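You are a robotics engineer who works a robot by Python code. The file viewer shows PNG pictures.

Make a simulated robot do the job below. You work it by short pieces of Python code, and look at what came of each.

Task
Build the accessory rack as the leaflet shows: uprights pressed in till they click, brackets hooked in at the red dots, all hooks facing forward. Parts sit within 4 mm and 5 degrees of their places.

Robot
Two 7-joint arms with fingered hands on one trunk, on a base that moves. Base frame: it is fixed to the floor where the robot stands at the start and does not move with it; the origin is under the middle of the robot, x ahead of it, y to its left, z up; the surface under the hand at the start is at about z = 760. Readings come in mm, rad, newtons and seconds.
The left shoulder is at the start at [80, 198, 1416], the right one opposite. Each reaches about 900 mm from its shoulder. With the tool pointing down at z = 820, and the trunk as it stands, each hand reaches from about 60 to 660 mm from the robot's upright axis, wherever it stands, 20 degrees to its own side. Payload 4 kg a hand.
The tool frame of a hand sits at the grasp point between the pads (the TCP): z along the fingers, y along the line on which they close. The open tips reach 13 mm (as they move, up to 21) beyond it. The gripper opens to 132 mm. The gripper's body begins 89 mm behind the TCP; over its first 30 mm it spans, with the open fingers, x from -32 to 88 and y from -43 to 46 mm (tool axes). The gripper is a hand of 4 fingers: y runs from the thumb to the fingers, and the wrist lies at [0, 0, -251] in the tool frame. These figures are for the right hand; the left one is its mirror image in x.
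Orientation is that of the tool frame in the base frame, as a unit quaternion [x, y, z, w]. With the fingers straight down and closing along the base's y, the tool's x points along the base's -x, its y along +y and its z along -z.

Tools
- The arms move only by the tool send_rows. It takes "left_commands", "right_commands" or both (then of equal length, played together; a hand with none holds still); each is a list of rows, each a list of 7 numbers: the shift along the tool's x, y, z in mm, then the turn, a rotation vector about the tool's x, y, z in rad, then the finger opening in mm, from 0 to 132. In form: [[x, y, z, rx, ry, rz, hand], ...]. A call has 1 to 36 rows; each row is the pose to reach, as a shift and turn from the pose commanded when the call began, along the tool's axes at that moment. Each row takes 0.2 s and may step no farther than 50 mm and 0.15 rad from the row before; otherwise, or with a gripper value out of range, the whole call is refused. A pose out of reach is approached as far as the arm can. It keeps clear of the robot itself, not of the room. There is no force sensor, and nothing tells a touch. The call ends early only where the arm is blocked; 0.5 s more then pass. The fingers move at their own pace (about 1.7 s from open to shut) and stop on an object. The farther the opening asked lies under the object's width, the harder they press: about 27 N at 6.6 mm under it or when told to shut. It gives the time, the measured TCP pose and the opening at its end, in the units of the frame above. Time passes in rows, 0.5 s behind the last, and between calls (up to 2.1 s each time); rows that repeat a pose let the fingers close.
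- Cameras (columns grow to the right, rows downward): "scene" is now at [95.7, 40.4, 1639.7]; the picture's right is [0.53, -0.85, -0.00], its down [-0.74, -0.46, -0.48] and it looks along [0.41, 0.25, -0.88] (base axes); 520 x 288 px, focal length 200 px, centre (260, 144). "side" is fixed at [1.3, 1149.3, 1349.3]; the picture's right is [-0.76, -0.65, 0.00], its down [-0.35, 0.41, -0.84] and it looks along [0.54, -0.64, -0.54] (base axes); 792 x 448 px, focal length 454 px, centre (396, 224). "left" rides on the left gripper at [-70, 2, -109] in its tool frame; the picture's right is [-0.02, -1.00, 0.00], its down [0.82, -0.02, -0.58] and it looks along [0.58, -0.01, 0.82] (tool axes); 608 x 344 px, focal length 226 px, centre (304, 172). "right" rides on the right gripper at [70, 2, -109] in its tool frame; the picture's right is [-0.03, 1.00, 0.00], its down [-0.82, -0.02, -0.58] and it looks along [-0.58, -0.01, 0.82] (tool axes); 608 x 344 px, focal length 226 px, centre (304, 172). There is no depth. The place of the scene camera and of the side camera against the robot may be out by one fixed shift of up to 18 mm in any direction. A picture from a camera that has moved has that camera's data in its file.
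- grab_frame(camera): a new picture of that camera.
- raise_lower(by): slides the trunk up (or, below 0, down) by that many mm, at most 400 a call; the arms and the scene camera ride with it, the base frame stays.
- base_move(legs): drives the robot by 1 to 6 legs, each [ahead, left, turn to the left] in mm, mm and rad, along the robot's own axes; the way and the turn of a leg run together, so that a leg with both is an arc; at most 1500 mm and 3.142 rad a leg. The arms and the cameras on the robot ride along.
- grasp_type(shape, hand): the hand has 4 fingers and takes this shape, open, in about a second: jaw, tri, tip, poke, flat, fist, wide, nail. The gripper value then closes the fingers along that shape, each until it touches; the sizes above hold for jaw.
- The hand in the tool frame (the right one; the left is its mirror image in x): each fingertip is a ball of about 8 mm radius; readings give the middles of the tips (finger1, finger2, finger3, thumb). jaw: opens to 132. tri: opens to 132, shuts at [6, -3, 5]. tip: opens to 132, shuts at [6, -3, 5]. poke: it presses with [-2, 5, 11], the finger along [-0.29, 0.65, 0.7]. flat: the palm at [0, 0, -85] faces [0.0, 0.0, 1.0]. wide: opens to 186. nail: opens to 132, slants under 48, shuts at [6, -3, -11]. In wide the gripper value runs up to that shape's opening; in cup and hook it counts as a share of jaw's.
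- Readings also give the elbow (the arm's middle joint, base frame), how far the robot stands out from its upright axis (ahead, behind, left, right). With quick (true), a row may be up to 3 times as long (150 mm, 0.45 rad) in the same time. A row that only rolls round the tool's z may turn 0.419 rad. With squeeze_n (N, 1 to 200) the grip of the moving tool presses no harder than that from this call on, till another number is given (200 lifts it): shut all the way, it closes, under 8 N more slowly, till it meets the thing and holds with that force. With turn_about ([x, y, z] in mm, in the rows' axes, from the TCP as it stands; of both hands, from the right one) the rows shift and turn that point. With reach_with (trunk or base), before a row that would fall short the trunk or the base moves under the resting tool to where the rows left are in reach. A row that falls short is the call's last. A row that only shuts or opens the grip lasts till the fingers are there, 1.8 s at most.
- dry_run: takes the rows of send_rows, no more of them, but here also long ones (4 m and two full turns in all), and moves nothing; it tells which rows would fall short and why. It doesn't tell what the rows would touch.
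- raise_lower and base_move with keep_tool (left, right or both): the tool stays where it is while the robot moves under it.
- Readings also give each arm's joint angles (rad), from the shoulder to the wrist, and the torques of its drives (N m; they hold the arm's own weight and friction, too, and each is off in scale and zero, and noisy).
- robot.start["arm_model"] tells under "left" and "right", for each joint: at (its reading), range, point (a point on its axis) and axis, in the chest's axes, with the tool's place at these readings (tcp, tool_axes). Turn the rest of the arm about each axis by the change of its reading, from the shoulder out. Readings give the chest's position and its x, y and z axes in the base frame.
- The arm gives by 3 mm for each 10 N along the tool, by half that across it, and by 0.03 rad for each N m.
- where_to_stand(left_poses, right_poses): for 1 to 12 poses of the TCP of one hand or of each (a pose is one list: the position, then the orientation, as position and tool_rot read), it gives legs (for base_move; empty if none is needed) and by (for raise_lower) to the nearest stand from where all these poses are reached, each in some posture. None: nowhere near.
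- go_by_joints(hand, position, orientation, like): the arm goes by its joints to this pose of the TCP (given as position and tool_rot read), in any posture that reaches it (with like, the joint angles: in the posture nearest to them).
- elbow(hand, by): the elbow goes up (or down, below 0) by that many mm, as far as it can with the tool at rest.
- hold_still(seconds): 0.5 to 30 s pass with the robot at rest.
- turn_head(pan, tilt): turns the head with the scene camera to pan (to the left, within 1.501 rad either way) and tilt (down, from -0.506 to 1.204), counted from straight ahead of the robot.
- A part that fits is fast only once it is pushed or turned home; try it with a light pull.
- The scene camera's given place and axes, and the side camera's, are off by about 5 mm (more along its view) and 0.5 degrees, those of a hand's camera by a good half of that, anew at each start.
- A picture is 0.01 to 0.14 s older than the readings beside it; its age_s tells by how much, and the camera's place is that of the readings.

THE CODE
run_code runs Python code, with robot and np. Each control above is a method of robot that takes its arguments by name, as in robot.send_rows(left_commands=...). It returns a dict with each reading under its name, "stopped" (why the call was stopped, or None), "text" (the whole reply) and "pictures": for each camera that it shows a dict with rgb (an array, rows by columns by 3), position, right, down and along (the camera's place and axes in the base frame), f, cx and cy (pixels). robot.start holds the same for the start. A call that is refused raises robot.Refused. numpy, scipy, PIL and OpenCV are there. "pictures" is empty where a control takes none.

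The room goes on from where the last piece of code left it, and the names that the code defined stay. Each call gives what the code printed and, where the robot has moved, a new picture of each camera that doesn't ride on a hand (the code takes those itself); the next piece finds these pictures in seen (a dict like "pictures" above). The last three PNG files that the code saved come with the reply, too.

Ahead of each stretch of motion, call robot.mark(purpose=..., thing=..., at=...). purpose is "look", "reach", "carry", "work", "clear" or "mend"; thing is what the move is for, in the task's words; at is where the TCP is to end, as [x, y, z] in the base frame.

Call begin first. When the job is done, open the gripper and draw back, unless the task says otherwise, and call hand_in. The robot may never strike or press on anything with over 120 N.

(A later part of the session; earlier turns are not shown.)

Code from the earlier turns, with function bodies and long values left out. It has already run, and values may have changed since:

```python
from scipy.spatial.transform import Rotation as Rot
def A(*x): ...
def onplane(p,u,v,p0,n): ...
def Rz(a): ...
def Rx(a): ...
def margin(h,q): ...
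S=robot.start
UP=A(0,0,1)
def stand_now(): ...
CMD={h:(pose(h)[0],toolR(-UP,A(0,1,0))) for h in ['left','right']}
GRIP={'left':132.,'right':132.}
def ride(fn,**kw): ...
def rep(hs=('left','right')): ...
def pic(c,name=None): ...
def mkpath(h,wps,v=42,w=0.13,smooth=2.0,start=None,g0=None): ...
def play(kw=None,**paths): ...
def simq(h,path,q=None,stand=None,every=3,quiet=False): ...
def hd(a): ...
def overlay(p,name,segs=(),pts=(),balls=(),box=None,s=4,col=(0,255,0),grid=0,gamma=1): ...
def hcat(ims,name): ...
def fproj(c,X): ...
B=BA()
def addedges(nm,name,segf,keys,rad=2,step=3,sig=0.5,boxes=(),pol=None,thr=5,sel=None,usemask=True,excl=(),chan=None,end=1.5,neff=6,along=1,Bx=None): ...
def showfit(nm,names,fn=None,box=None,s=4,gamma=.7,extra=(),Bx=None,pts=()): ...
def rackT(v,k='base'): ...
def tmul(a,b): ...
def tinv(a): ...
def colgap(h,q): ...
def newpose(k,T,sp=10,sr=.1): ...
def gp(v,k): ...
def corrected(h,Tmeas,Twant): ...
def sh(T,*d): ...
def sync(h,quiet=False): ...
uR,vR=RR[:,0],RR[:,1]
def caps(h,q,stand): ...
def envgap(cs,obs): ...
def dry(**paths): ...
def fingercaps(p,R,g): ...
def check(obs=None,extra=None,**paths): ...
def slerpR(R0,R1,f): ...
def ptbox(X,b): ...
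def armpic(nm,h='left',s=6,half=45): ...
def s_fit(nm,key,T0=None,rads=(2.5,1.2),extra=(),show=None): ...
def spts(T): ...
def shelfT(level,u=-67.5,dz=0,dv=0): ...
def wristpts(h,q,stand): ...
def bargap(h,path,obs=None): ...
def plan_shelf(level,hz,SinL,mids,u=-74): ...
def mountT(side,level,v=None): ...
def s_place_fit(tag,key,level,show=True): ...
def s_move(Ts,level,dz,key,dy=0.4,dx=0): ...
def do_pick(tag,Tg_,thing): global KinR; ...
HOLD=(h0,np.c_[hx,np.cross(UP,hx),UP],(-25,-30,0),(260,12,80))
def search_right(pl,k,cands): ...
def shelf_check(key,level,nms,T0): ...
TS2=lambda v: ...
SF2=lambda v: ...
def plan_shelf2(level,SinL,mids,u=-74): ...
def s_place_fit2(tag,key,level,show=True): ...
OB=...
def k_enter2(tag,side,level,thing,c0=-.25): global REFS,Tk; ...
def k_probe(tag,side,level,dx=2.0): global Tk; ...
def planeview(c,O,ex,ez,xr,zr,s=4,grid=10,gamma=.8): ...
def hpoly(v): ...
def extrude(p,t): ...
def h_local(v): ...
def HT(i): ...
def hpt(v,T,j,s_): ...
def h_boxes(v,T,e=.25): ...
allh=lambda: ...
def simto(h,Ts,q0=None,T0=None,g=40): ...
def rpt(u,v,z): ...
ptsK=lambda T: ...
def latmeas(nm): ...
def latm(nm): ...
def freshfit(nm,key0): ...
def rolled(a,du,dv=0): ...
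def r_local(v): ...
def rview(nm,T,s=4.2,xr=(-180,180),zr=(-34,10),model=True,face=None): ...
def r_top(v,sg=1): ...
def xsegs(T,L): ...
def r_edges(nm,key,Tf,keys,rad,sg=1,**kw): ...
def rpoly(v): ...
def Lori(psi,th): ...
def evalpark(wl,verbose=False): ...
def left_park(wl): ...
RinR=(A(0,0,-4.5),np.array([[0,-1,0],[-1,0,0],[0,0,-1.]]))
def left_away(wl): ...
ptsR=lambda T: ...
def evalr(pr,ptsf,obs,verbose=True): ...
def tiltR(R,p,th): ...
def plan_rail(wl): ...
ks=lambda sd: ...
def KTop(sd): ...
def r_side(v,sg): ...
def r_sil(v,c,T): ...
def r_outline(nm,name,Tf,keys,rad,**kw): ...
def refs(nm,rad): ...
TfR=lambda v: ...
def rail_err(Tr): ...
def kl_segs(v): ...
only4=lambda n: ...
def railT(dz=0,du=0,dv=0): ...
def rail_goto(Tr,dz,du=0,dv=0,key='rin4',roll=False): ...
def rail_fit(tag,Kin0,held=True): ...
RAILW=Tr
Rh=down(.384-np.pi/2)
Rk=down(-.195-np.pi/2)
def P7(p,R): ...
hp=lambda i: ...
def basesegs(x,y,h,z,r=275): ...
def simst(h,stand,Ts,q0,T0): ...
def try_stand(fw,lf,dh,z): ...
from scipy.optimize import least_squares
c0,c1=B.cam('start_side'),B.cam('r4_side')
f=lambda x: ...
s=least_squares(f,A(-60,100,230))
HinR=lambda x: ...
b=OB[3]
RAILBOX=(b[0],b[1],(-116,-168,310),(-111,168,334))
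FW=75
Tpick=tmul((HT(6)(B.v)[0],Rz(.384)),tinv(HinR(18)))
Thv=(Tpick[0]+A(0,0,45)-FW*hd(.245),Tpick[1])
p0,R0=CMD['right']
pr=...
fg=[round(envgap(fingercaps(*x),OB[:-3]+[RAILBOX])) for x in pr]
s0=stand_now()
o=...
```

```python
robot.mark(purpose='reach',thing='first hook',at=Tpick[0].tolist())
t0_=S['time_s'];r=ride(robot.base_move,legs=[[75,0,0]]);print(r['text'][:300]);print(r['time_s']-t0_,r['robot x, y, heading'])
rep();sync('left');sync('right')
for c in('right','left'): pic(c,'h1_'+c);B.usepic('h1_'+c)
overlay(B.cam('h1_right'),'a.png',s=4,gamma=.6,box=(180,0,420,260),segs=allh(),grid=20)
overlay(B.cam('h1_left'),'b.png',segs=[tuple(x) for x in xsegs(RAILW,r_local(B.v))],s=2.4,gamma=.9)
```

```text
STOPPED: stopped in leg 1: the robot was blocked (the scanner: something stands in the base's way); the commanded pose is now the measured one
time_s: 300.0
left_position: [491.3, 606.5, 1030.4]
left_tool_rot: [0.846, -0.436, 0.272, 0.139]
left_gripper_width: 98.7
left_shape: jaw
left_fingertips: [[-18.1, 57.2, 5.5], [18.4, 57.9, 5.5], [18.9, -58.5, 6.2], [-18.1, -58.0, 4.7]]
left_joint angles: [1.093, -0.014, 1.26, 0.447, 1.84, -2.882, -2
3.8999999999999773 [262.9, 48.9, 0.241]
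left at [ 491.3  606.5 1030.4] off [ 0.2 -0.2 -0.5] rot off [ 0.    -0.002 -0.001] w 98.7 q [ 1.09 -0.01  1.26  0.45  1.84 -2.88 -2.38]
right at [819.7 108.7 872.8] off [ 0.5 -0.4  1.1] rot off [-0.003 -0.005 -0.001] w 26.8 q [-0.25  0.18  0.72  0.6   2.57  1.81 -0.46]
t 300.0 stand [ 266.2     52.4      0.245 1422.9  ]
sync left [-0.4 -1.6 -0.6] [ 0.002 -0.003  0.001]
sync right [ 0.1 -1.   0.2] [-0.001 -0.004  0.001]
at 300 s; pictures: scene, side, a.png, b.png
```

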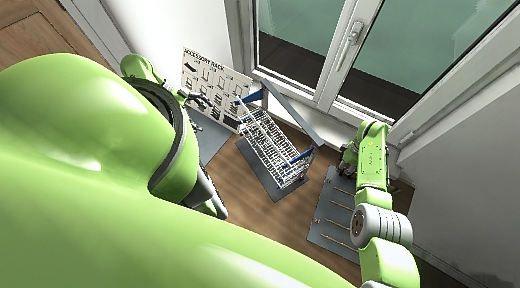

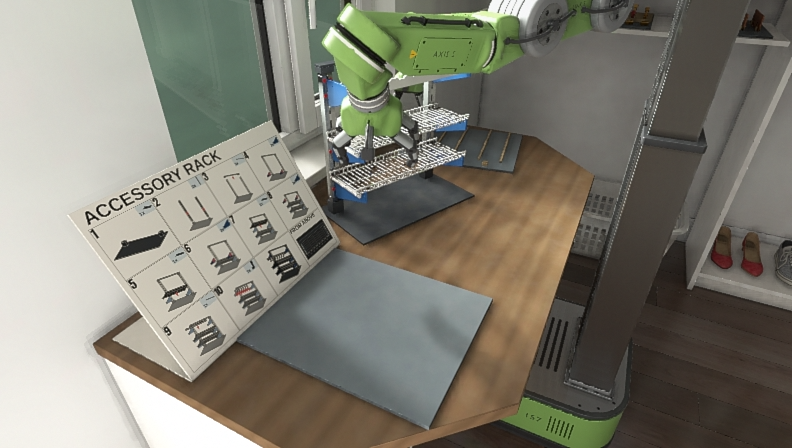

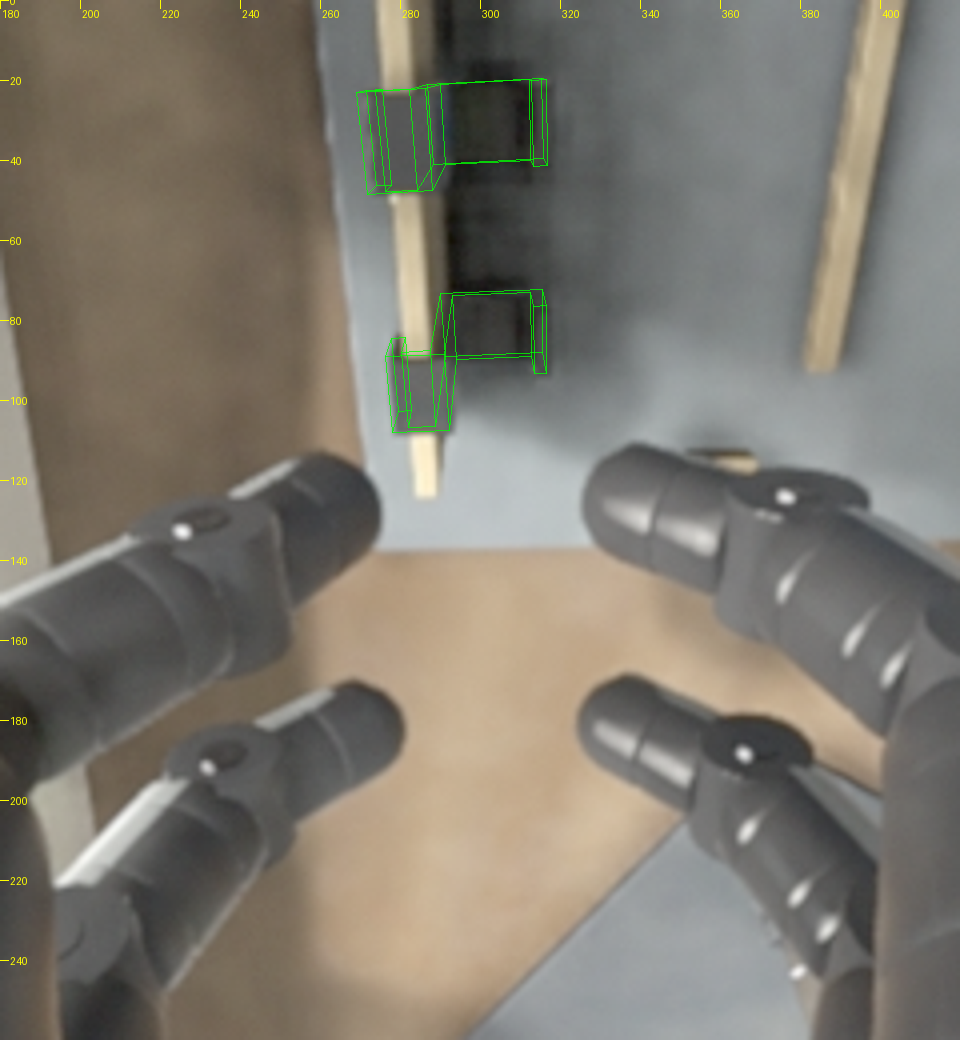

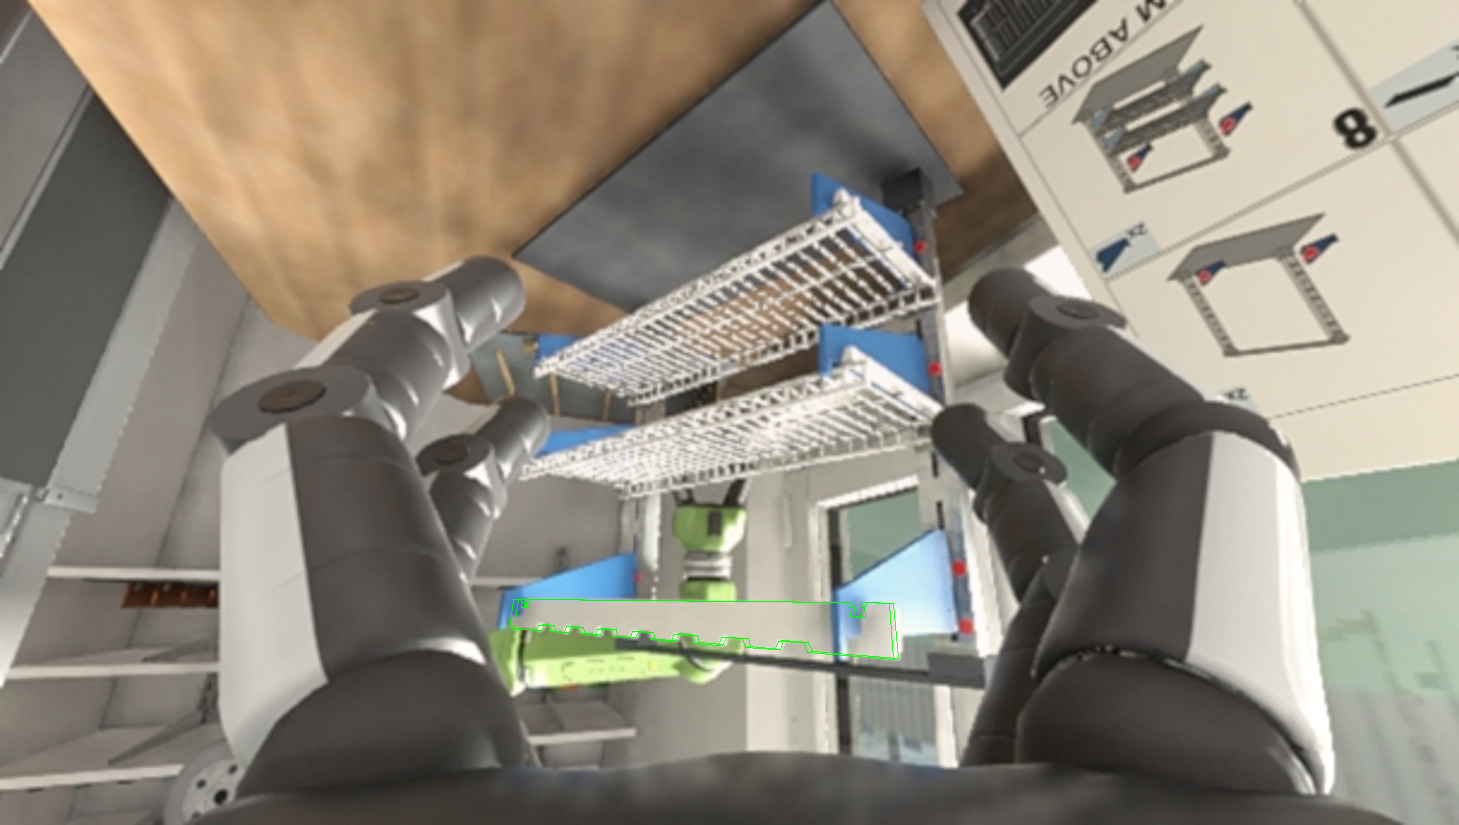

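```python
a=overlay(B.cam('h1_right'),None,s=10,gamma=.55,box=(255,10,330,130),grid=10);b=overlay(B.cam('h0_right'),None,s=10,gamma=.55,box=(150,0,250,120),grid=10)
hcat([a,b],'a.png')
for i in(.5,2.5,4.5): r=dry(right=[(hp(i)+A(0,0,45),Rh,26),(hp(i),Rh,26)])
r=dry(right=[(rpt(-170,-150,1060),Rk,26),(rpt(-135,95,1112),Rk,26),(rpt(-113.5,95,1098),Rk,26)])
r=dry(right=[(rpt(-170,-170,1060),Rk,26),(rpt(-150,-96,1112),Rk,26),(rpt(-113.5,-96,1112),Rk,26)])
```

```text
dry 2 rows: every row is in reach
dry 2 rows: every row is in reach
dry 2 rows: every row is in reach
dry 3 rows: every row is in reach
dry 3 rows: every row is in reach
at 300 s; pictures: scene, side, a.png
```

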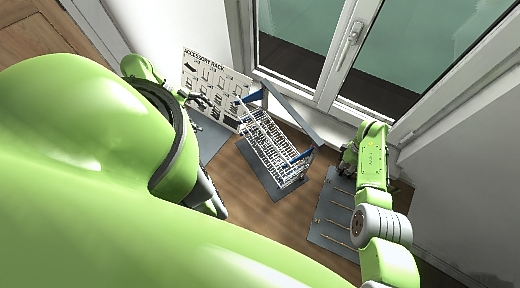

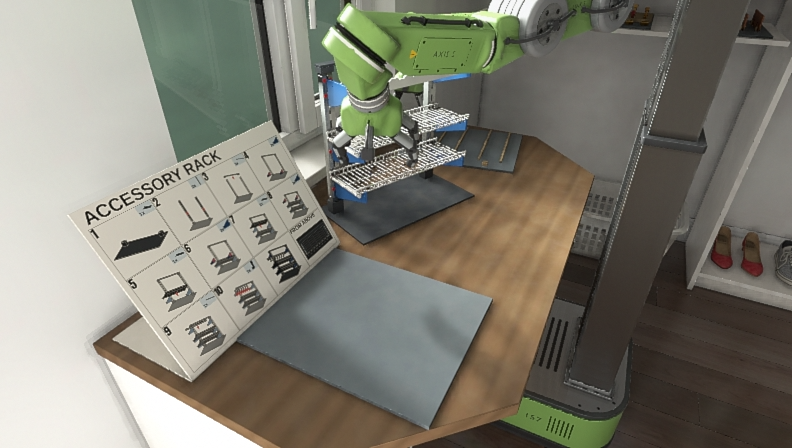

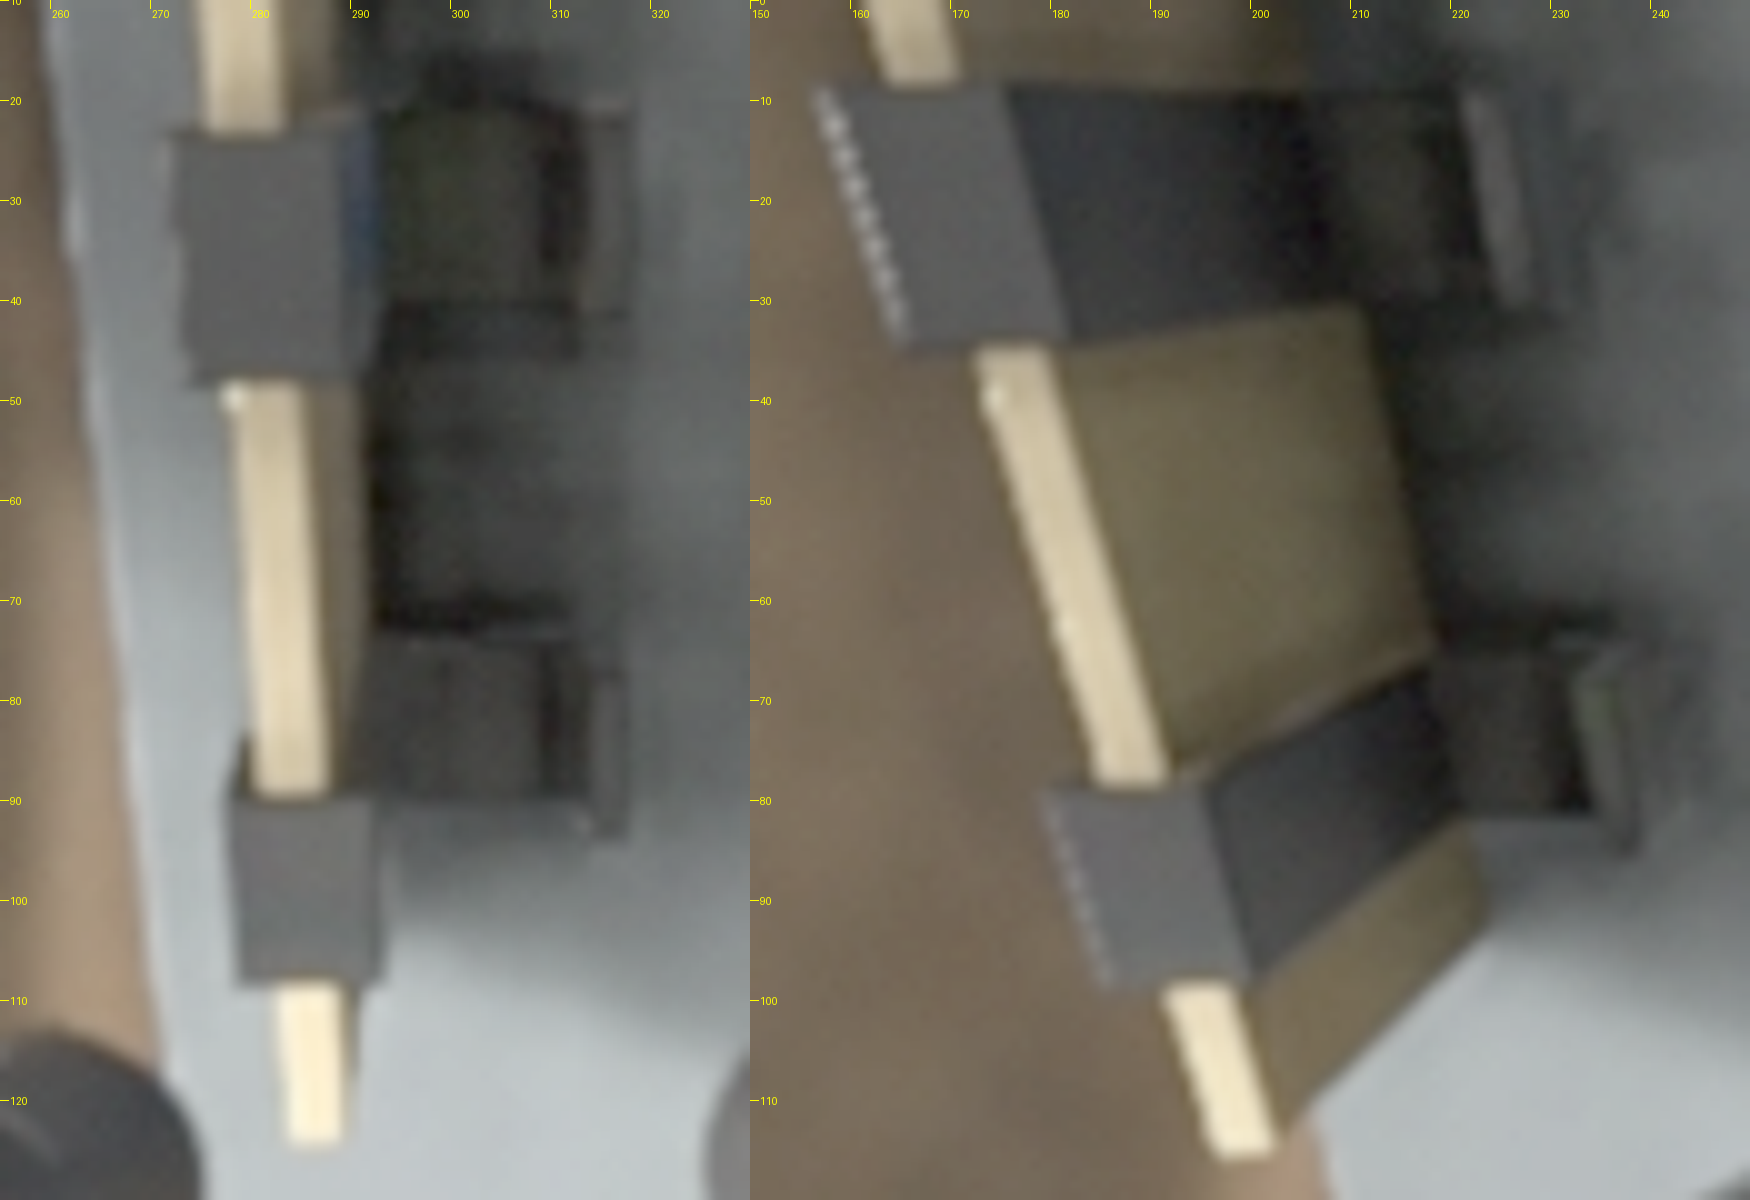

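```python
def h_topsegs(v):
    w,Lt=v['hdim'][:2];w/=2;a=Lt/2
    return np.array([((a,w,0),(a,-w,0)),((-a,w,0),(-a,-w,0)),((a,w,0),(-a,w,0)),((a,-w,0),(-a,-w,0))],float)
def h_lipsegs(v):
    p=hpoly(v);w=v['hdim'][0]/2
    return np.array([((p[j][0],w,p[j][1]),(p[j][0],-w,p[j][1])) for j in(4,5)],float)
def hook_edges(nm,name,Tf,keys,rad,lip=False,**kw):
    return addedges(nm,name,lambda v:xsegs(Tf(v),np.r_[h_topsegs(v),h_lipsegs(v)] if lip else h_topsegs(v)),list(keys)+['hdim'],rad=rad,step=1.2,end=1.2,thr=3,usemask=False,sig=.4,**kw)
for i in(5,6): newpose('HP%d'%i,HT(i)(B.v),1.5,.012)
for rad in(2.5,1.5,1.2):
    for nm in('h0_right','h1_right'):
        for i in(5,6): hook_edges(nm,'HP%d'%i,lambda v,i=i:gp(v,'HP%d'%i),['HP%d'%i],rad)
    B.solve(free=['HP5','HP6','d_h0_right','d_h1_right'],iters=6,verbose=rad<1.3,only=lambda n:n.startswith('HP'))
B.pr('HP5','HP6','d_h0_right','d_h1_right')
hcat([showfit('h1_right',['HP5','HP6'],None,s=8,gamma=.55,box=(255,10,330,130)),showfit('h0_right',['HP5','HP6'],None,s=8,gamma=.55,box=(150,0,250,120))],'a.png')
print(tmul(tinv(B.tool('h1_right')),gp(B.v,'HP6')))
```

```text
{'HP5@h0_right': 0.47, 'HP6@h0_right': 0.58, 'HP5@h1_right': 0.68, 'HP6@h1_right': 0.78}
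HP5 [-1.167  -0.3614  1.8718  0.0046 -0.0047 -0.0122] +- [0.4266 0.409  0.6589 0.0116 0.0113 0.0086]
HP6 [-0.4452 -0.7751  2.4476  0.0113 -0.0031 -0.0028] +- [0.4139 0.4564 0.6821 0.0113 0.0113 0.0094]
d_h0_right [ 0.3067  0.2123 -0.2551  0.0001  0.0004  0.0001] +- [0.4237 0.4125 0.4668 0.0017 0.0017 0.0016]
d_h1_right [-0.0487 -0.0304 -0.436  -0.0002 -0.      0.0004] +- [0.414  0.4065 0.4717 0.0017 0.0017 0.0017]
(array([ 21.643, -10.781,  44.956]), array([[-0.005, -1.   ,  0.015],
       [-1.   ,  0.006,  0.019],
       [-0.019, -0.015, -1.   ]]))
at 300 s; pictures: a.png
```

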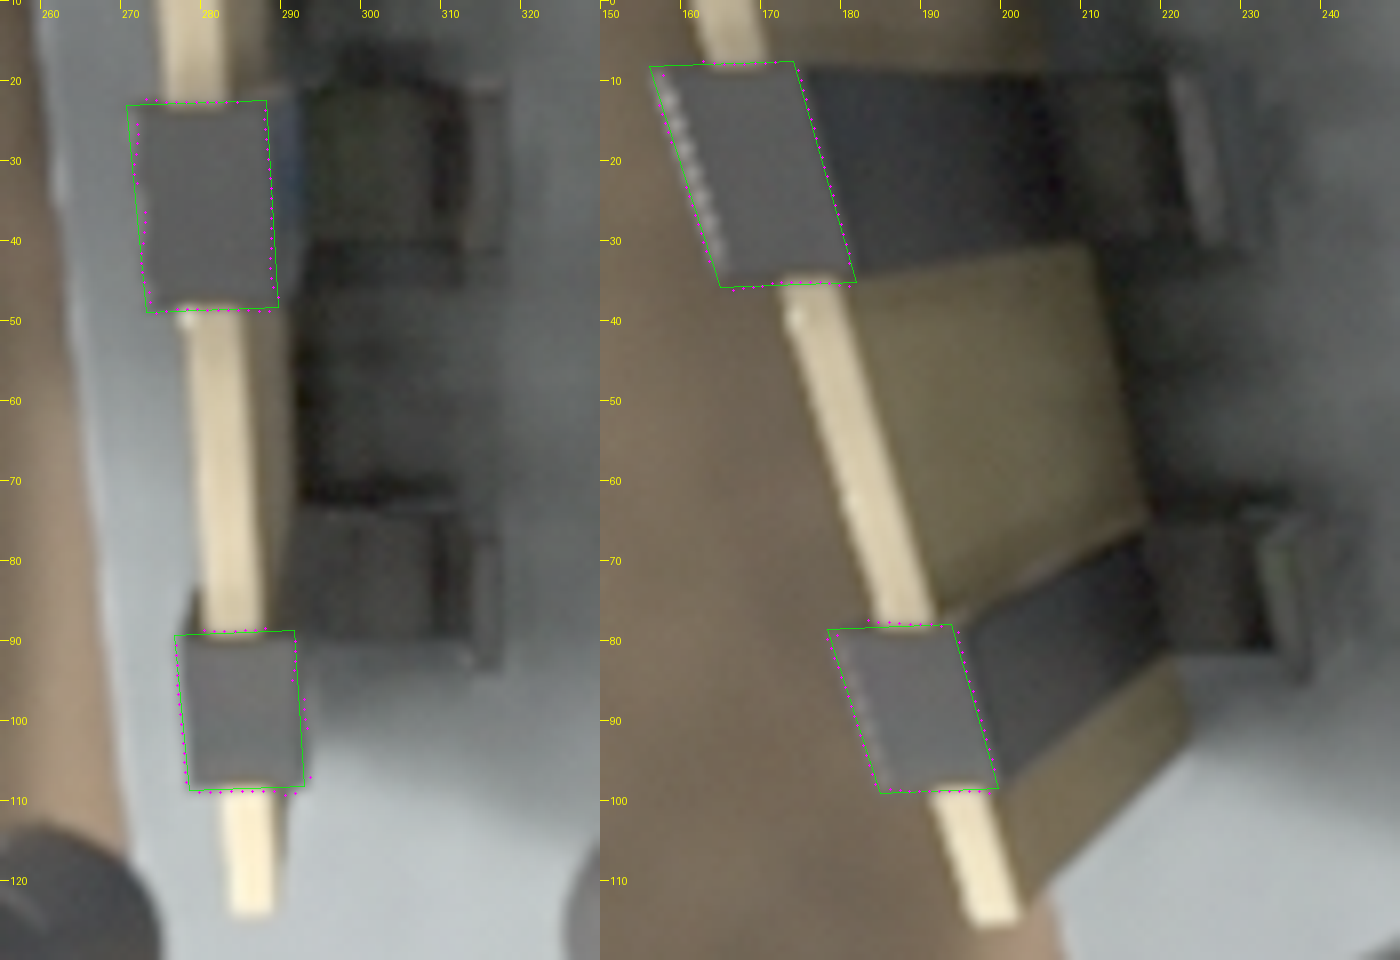

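```python
for i in(5,6): B.sg['HP%d'%i][2]=.4;B.mu['HP%d'%i][2]=.3
B.solve(free=['HP5','HP6','d_h1_right'],iters=6,verbose=True,only=lambda n:n.startswith('HP') and n.endswith('h1_right'))
B.pr('HP5','HP6','d_h1_right')
HinR=lambda x:(A(x,0,0.),RinR[1])
a,b=gp(B.v,'HP5')[0],gp(B.v,'HP6')[0];print(np.linalg.norm(a-b),np.arctan2(*(b-a)[1::-1])-np.pi/2)
Tg=tmul((b,Rz(.384)),tinv(HinR(18)));T1=corrected('right',B.tool('h1_right'),Tg);print(Tg[0],T1[0],Rot.from_matrix(T1[1]@CMD['right'][1].T).as_rotvec())
T1=(T1[0],slerpR(T1[1],Tg[1],.5))
pr=mkpath('right',[dict(p=T1[0]+A(0,0,22),R=T1[1],v=22),dict(p=T1[0],R=T1[1],v=16,g=24)],smooth=1.2);o=check(OB,right=pr)
if o['ok']:
    r=play(right=pr);rep(('right',));pic('right','h2_right');B.usepic('h2_right')
    newpose('hin2',tmul(tinv(B.tool('h2_right')),gp(B.v,'HP6')),1.5,.01);B.sg['hin2'][2]=.7
    for rad in(3,1.5,1.2):
        hook_edges('h2_right','hin2',lambda v:tmul(B.tool('h2_right',v),gp(v,'hin2')),['hin2'],rad);B.solve(free=['hin2'],iters=5,verbose=False)
    print(gp(B.v,'hin2')[0],S['right_fingertips'])
    showfit('h2_right',['hin2'],'a.png',s=6,gamma=.55,box=(220,10,400,210))
```

```text
{'HP5@h1_right': 0.65, 'HP6@h1_right': 0.94}
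HP5 [-0.8798 -0.1823  0.3017  0.0005  0.0023 -0.0086] +- [0.5359 0.5317 0.385  0.012  0.012  0.0099]
HP6 [-0.227  -0.0466  0.5244  0.0068  0.0021 -0.0009] +- [0.5325 0.5614 0.3915 0.0118 0.0119 0.0107]
d_h1_right [ 0.1771  0.0366 -0.5089 -0.0001 -0.0001  0.0003] +- [0.523  0.5237 0.527  0.0017 0.0017 0.0017]
36.78154462833704 0.3776559229087968
[830.656 110.517 825.318] [830.877 109.248 825.206] [0.003 0.004 0.001]
{'arms': (258, 0), 'right': {'col': 99, 'env': 58, 'fing': (-8, 2), 'm': 0.2, 'q6': 1.6, 'q': [-0.24, 0.35, 0.5, 0.49, 2.67, 1.6, -0.38]}}
dry 4 rows: every row is in reach
right at [831.8 110.  825.1] off [ 0.9  0.8 -0.1] rot off [-0.003 -0.003 -0.002] w 23.1 q [-0.24  0.35  0.49  0.5   2.66  1.61 -0.38]
t 301.2 stand [ 266.1     52.4      0.245 1423.   ]
[17.591  0.861  0.801] [[18.5, 18.4, 4.8], [-17.6, 20.2, 5.1], [-18.2, -20.2, 5.4], [19.2, -19.4, 5.0]]
at 301 s; pictures: scene, side, a.png
```

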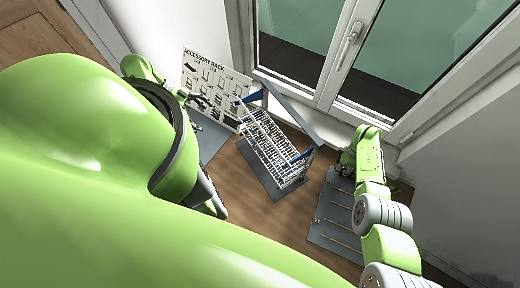

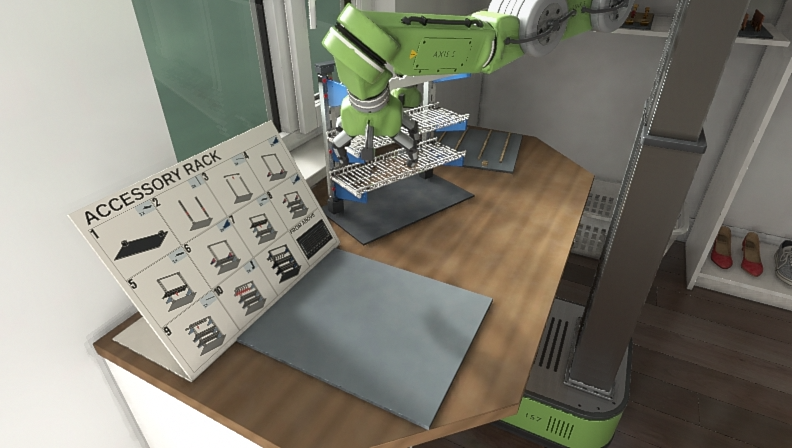

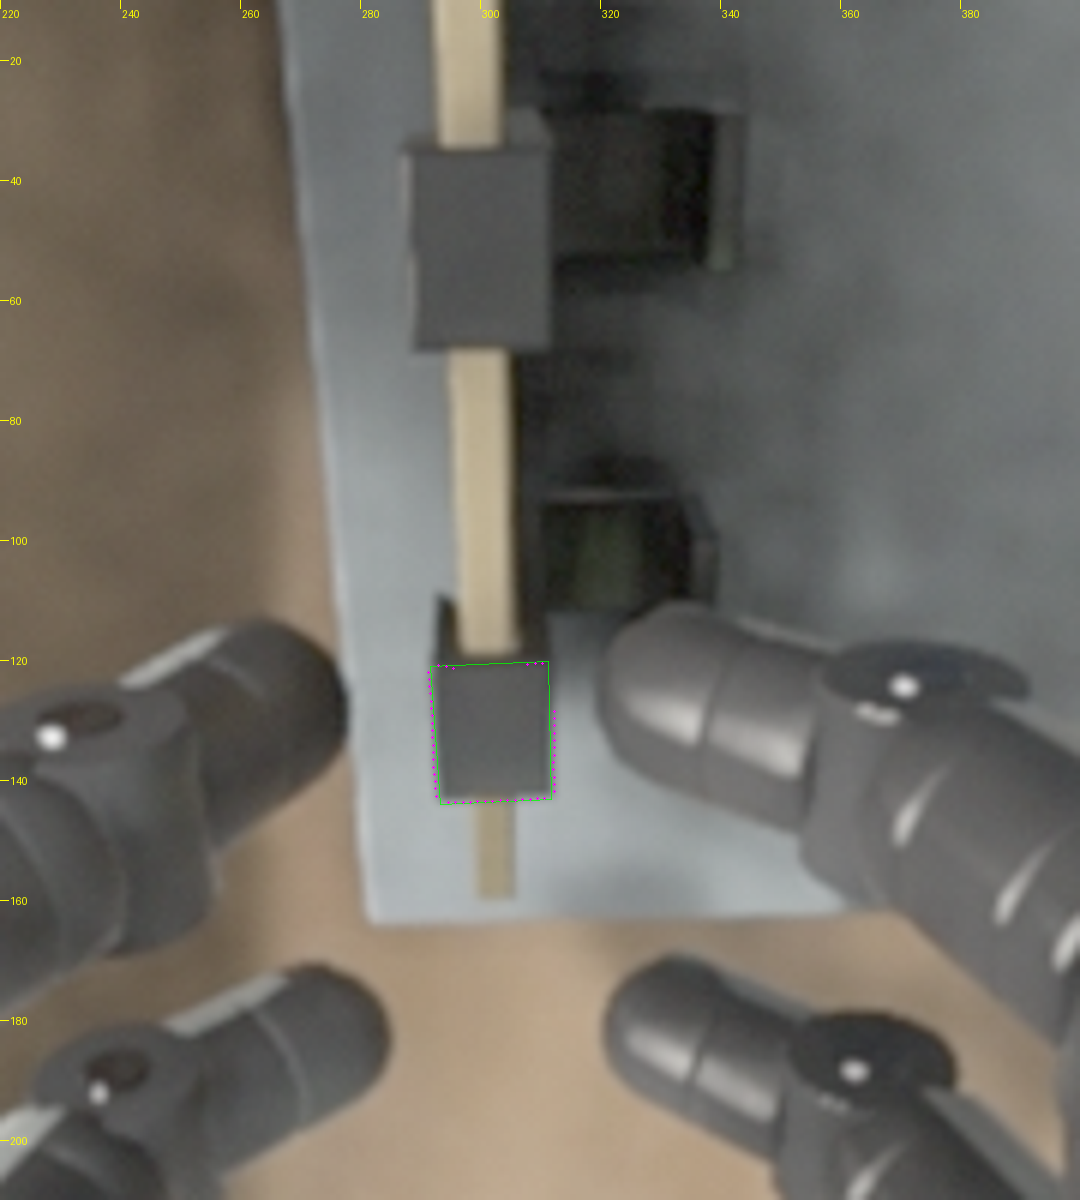

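```python
c=B.cam('h2_right');Tw=tmul(B.tool('h2_right'),gp(B.v,'hin2'))
p=onplane(c,293.3,109,Tw[0]-Tw[1][:,1]*6.47,Tw[1][:,1]);print('back leg tip',Tw[1].T@(p-Tw[0]))
for uv in[(310.5,91.3),(333,91.3),(339.3,99.5)]: p=onplane(c,*uv,Tw[0]-Tw[1][:,1]*6.47,Tw[1][:,1]);print(uv,Tw[1].T@(p-Tw[0]))
T1=sh(CMD['right'],0,1.0,.5)
r=play(right=[(*T1,15),(*T1,6.5),(*T1,6.5),(*T1,6.5)],kw=dict(squeeze_n=12));rep(('right',));print(S['right_fingertips'])
pic('right','h3_right');B.usepic('h3_right')
newpose('hin3',gp(B.v,'hin2'),1.5,.01);B.sg['hin3'][2]=.5
for rad in(3,1.5,1.2):
    hook_edges('h3_right','hin3',lambda v:tmul(B.tool('h3_right',v),gp(v,'hin3')),['hin3'],rad);B.solve(free=['hin3'],iters=5,verbose=False)
print(gp(B.v,'hin3')[0])
hcat([showfit('h3_right',['hin3'],None,s=6,gamma=.55,box=(250,60,370,210)),overlay(B.cam('h3_right'),None,s=6,gamma=.5,box=(250,60,370,210))],'a.png')
```

```text
back leg tip [  4.68   -6.47  -18.061]
(310.5, 91.3) [ -6.404  -6.47  -53.293]
(333, 91.3) [-21.831  -6.47  -50.934]
(339.3, 99.5) [-23.515  -6.47  -32.079]
right at [830.3 108.6 824.5] off [ 0.3 -0.3 -0.2] rot off [-0.004 -0.005 -0.002] w 8.8 q [-0.24  0.35  0.5   0.5   2.66  1.6  -0.38]
t 303.0 stand [ 266.3     52.5      0.245 1422.9  ]
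[[17.6, 10.0, 5.0], [-17.9, 5.9, 2.2], [-18.1, -5.3, 1.8], [19.5, -12.1, 5.1]]
[17.174 -0.534  0.783]
at 303 s; pictures: scene, side, a.png
```

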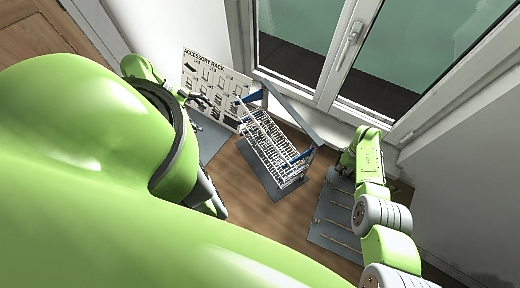

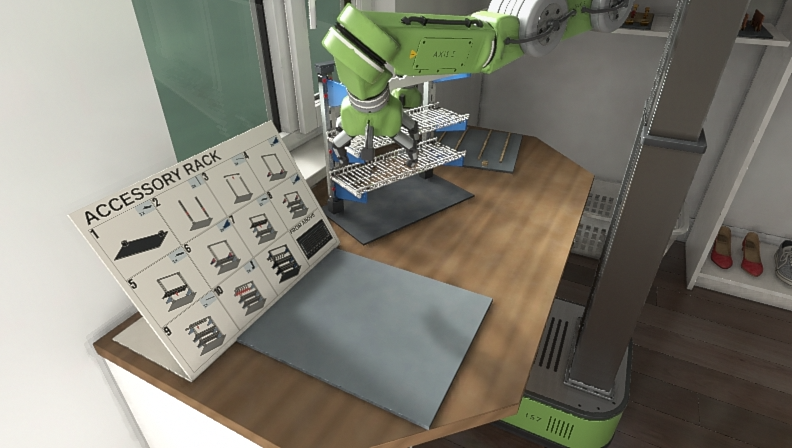

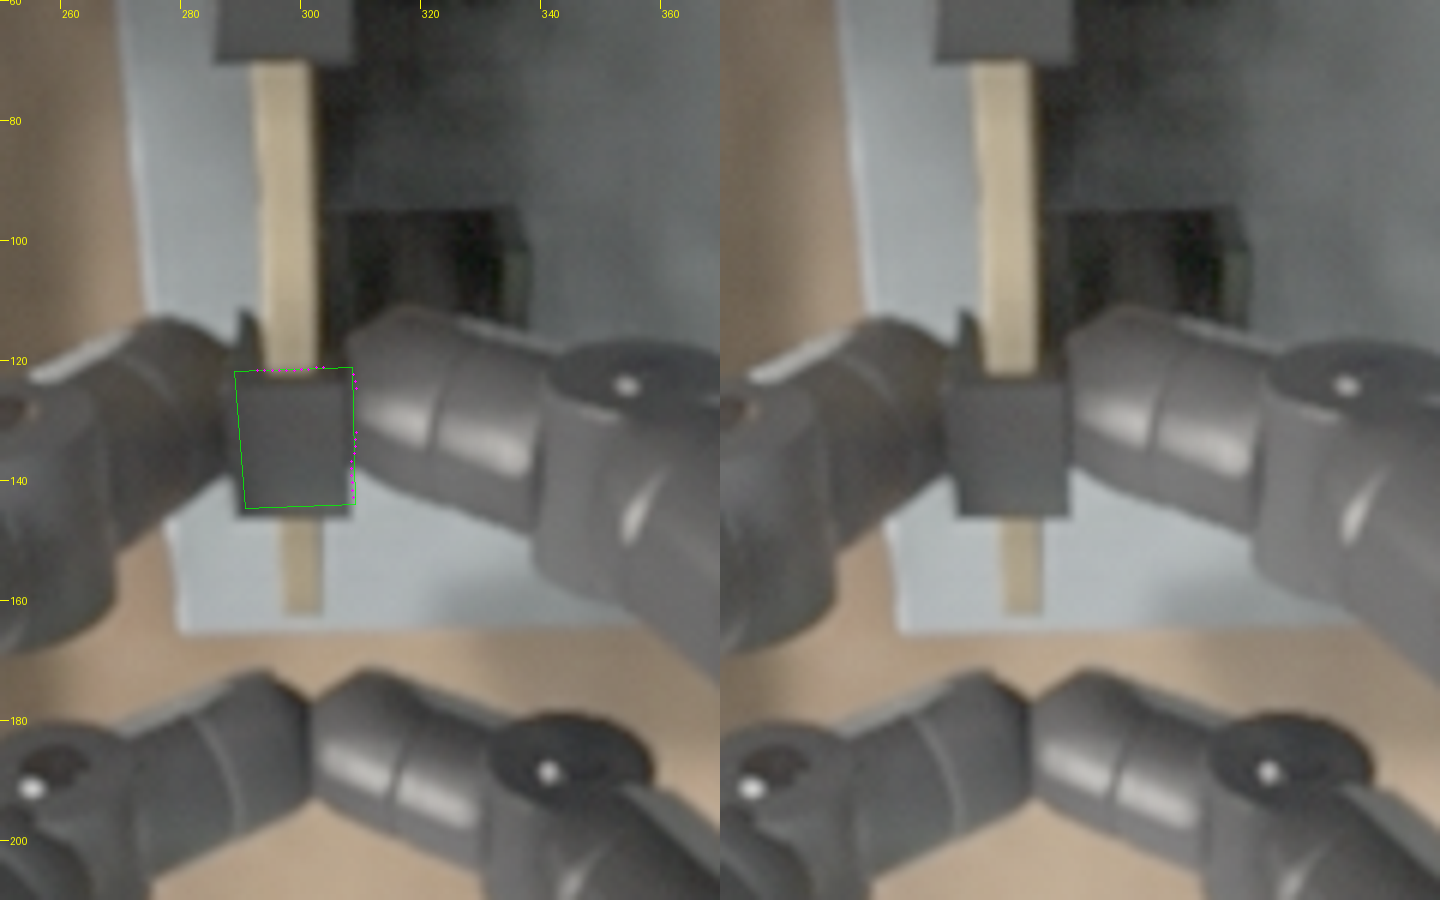

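```python
B.v['hdim'][6]=B.mu['hdim'][6]=17.8;B.v['hdim'][3]=B.mu['hdim'][3]=49.5
OB.insert(5,RAILBOX)
HLp=np.array([(x,y,z) for x,z in hpoly(B.v) for y in(-6.5,6.5)]+[(-4.95,y,z) for y in(-6.5,6.5) for z in(-15,-30)],float)
RW=(RAILW[0],rackT(B.v)[1]);print(RW[0],rackT(B.v)[1].T@(RW[0]-rackT(B.v)[0]))
def seatT(vv,du=0,dz=0): return sh(RW,du,vv,-3.9+2.5+dz)      # hook frame when it hangs in the notch at vv
SR=A(392,-121,0)
def plan_hook(HIN,vv,wl,du=-4.5,dz=22):
    Tp=tmul(seatT(vv,du,dz),tinv(HIN));p0,R0=CMD['right']
    w=[dict(p=p0+A(0,0,24),v=14),dict(p=p0+A(0,0,50)-hd(.384)*25,v=30)]+[dict(p=A(*x[:3]),R=slerpR(R0,Tp[1],x[3])) for x in wl]
    w+=[dict(p=Tp[0]-45*uR-10*vR,R=Tp[1],v=38),dict(p=Tp[0],R=Tp[1],v=18)]
    return mkpath('right',w,v=44,smooth=1.8)
HIN=(A(17.2,-.6,.8),RinR[1]);ptsH=lambda T:xsegs(tmul(T,HIN),HLp)
def evalh(pr,ptsf):
    o=simq('right',pr,quiet=True);Q=[x[0] for x in o];obs=[b for b in OB if b is not HOLD]
    e=[round(min(ptbox(ptsf(x[:2]),b).min() for b in OB[:-3])) for x in pr];m=[round(float(margin('right',q)[4:].min()),2) for q in Q];fg=[round(envgap(fingercaps(*x),OB[:-3])) for x in pr]
    print(len(pr),'load',e,'\n  fing',fg,'\n  m',min(m),int(np.argmin(m)),'err',round(max(x[1] for x in o),1),'col',round(min(colgap('right',q) for q in Q)))
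for wl in([(560,90,990,.6),(490,215,1085,.95)],[(550,110,1000,.6),(490,225,1095,1)],[(530,130,1020,.7),(492,240,1105,1)]):
    pr=plan_hook(HIN,-114,wl);evalh(pr,ptsH)
o=check(OB,right=pr)
```

```text
[ 591.004  377.231 1101.117] [-113.875   -0.653  332.759]
20 load [0, 0, 0, 13, 47, 89, 106, 107, 116, 121, 107, 82, 61, 51, 35, 26, 20, 16, 3, 2] 
  fing [-8, -8, 3, 22, 51, 75, 67, 62, 71, 80, 70, 41, 13, 3, 10, 11, 18, 10, 7, 7] 
  m 0.03 14 err 1.5 col 62
20 load [0, 0, 0, 11, 44, 85, 97, 93, 99, 105, 98, 77, 58, 49, 36, 26, 20, 16, 3, 2] 
  fing [-8, -8, 2, 21, 49, 69, 60, 49, 54, 64, 62, 36, 8, 1, 13, 13, 19, 10, 7, 7] 
  m 0.03 14 err 3.2 col 63
20 load [0, 0, 0, 10, 41, 81, 90, 83, 86, 89, 91, 79, 59, 45, 36, 27, 20, 16, 3, 2] 
  fing [-8, -8, 2, 21, 47, 65, 54, 41, 41, 50, 56, 37, 9, -1, 16, 15, 19, 10, 7, 7] 
  m 0.03 14 err 3.8 col 64
{'arms': (98, 14), 'right': {'col': 64, 'env': 33, 'fing': (-8, 0), 'm': 0.03, 'q6': 1.62, 'q': [-0.91, -0.11, 1.54, 0.62, 1.91, 2.79, 0.12]}}
dry 20 rows: every row is in reach
at 303 s; pictures: scene, side
```

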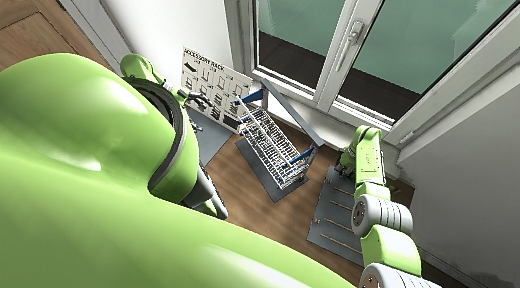

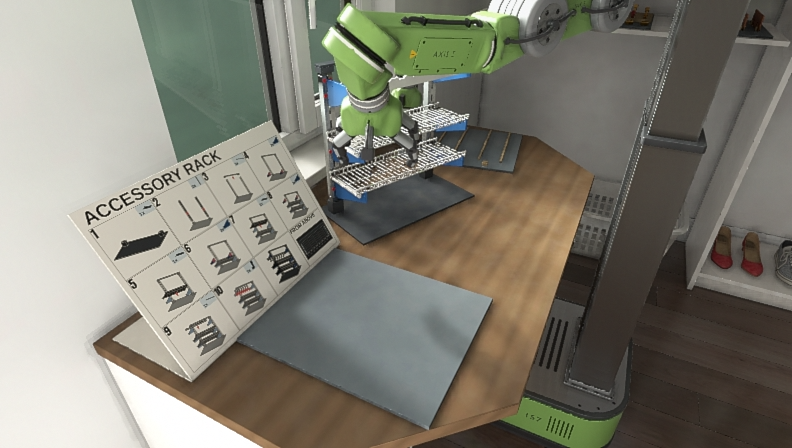

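```python
def seatT(vv,du=0,dz=0,tilt=0): T=sh(RW,du,vv,-3.9+2.5+dz);return (T[0],T[1]@Rx(tilt))
def plan_hook(HIN,vv,wl,du=-4.5,dz=22,tilt=0,pre=(-40,-14,0)):
    Tp=tmul(seatT(vv,du,dz,tilt),tinv(HIN));p0,R0=CMD['right']
    w=[dict(p=p0+A(0,0,24),v=14),dict(p=p0+A(0,0,50)-hd(.384)*25,v=30)]+[dict(p=A(*x[:3]),R=tiltR(slerpR(R0,Tp[1],x[3]),A(*x[:3]),x[4] if len(x)>4 else 0)) for x in wl]
    w+=[dict(p=Tp[0]+pre[0]*uR+pre[1]*vR+pre[2]*UP,R=Tp[1],v=38),dict(p=Tp[0],R=Tp[1],v=18)]
    return mkpath('right',w,v=44,smooth=1.8)
for wl,pre in(([(560,90,1000,.6,.05),(495,190,1115,.95,.1)],(-38,-10,3)),([(570,100,1020,.6,.08),(505,185,1135,.95,.15)],(-35,-10,3)),([(600,90,1030,.6,.1),(520,170,1145,.95,.18)],(-35,-15,5))):
    pr=plan_hook(HIN,-114,wl,tilt=.12,pre=pre);evalh(pr,ptsH)
o=check(OB,right=pr)
```

```text
20 load [0, 0, 0, 13, 46, 88, 104, 104, 112, 118, 108, 86, 75, 60, 37, 20, 17, 16, 3, 1] 
  fing [-8, -8, 3, 22, 51, 76, 68, 65, 73, 84, 81, 57, 35, 27, 17, 11, 16, 11, 7, 7] 
  m 0.18 15 err 0.0 col 60
20 load [0, 0, 0, 10, 42, 81, 100, 96, 101, 106, 99, 86, 69, 54, 35, 17, 14, 16, 2, 1] 
  fing [-8, -8, 2, 21, 51, 75, 66, 60, 64, 75, 82, 55, 35, 31, 24, 14, 15, 11, 7, 7] 
  m 0.16 15 err 0.0 col 60
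20 load [0, 0, 0, 9, 41, 80, 106, 102, 106, 108, 100, 90, 64, 47, 28, 15, 12, 15, 2, 1] 
  fing [-8, -8, 2, 22, 53, 79, 72, 68, 72, 79, 76, 56, 39, 37, 29, 16, 15, 11, 7, 7] 
  m 0.1 15 err 0.0 col 58
{'arms': (125, 15), 'right': {'col': 58, 'env': 61, 'fing': (-8, 0), 'm': 0.1, 'q6': 1.62, 'q': [-0.9, -0.22, 1.47, 0.88, 2.0, 2.72, 0.18]}}
dry 20 rows: every row is in reach
at 303 s; pictures: scene, side
```

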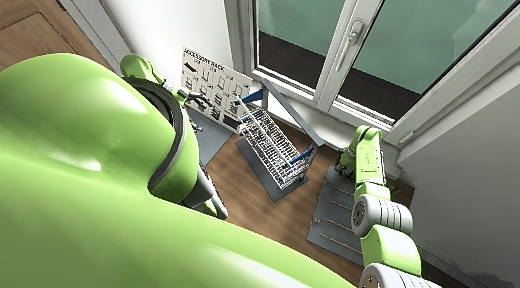

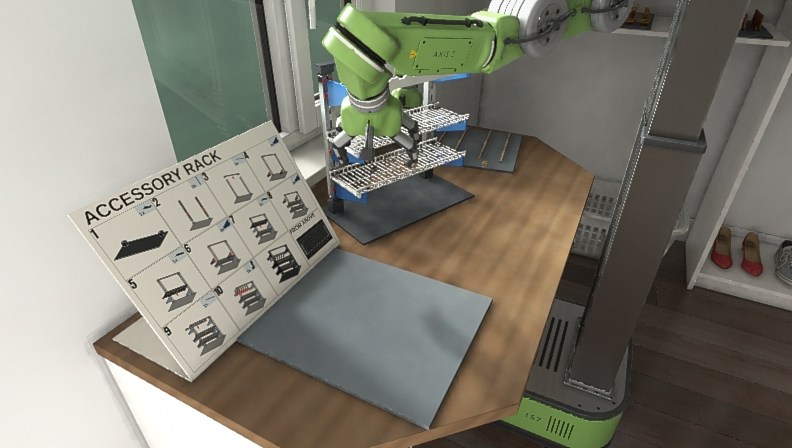

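```python
def plan_hook(HIN,vv,wl,du=-4.5,dz=22,tilt=0,pre=(-40,-14,0),lift=True):
    Tp=tmul(seatT(vv,du,dz,tilt),tinv(HIN));p0,R0=CMD['right'];g=GRIP['right']
    first=[(p0+A(0,0,z),R0,g) for z in(4,12,24)] if lift else []
    st_=first[-1][:2] if lift else CMD['right']
    w=[dict(p=st_[0]+A(0,0,26)-hd(.384)*22,v=30)]+[dict(p=A(*x[:3]),R=tiltR(slerpR(R0,Tp[1],x[3]),A(*x[:3]),x[4] if len(x)>4 else 0)) for x in wl]
    w+=[dict(p=Tp[0]+pre[0]*uR+pre[1]*vR+pre[2]*UP,R=Tp[1],v=38),dict(p=Tp[0],R=Tp[1],v=18)]
    return first+mkpath('right',w,v=44,smooth=1.8,start=st_)
WL1=[(560,90,1000,.6,.05),(492,190,1118,.95,.1)]
pr=plan_hook(HIN,-114,WL1,tilt=.12,pre=(-42,-10,5));evalh(pr,ptsH);o=check(OB,right=pr)
if o['ok']:
    robot.mark(purpose='carry',thing='first hook',at=tmul(seatT(-114,0,0,.12),tinv(HIN))[0].tolist())
    r=play(right=pr[:3]);print(S['right_fingertips'],S['right_gripper_width'])
    pic('right','h4_right');B.usepic('h4_right')
    hcat([overlay(B.cam(n),None,s=6,gamma=.5,box=(250,50,370,210)) for n in('h3_right','h4_right')],'a.png')
```

```text
22 load [0, 0, 0, 0, 4, 35, 76, 105, 102, 109, 117, 115, 96, 80, 69, 54, 31, 22, 21, 15, 2, 1] 
  fing [-8, -8, -5, 1, 18, 42, 77, 70, 65, 68, 80, 84, 70, 45, 31, 25, 21, 15, 20, 11, 7, 7] 
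  m 0.15 17 err 0.0 col 59
{'arms': (109, 16), 'right': {'col': 59, 'env': 60, 'fing': (-8, 0), 'm': 0.15, 'q6': 1.62, 'q': [-0.9, -0.24, 1.52, 0.84, 2.05, 2.67, 0.23]}}
dry 22 rows: every row is in reach
[[17.6, 10.0, 5.0], [-17.7, 6.1, 2.4], [-18.5, -5.9, 2.8], [19.5, -12.1, 5.1]] 8.1
at 304 s; pictures: scene, side, a.png
```

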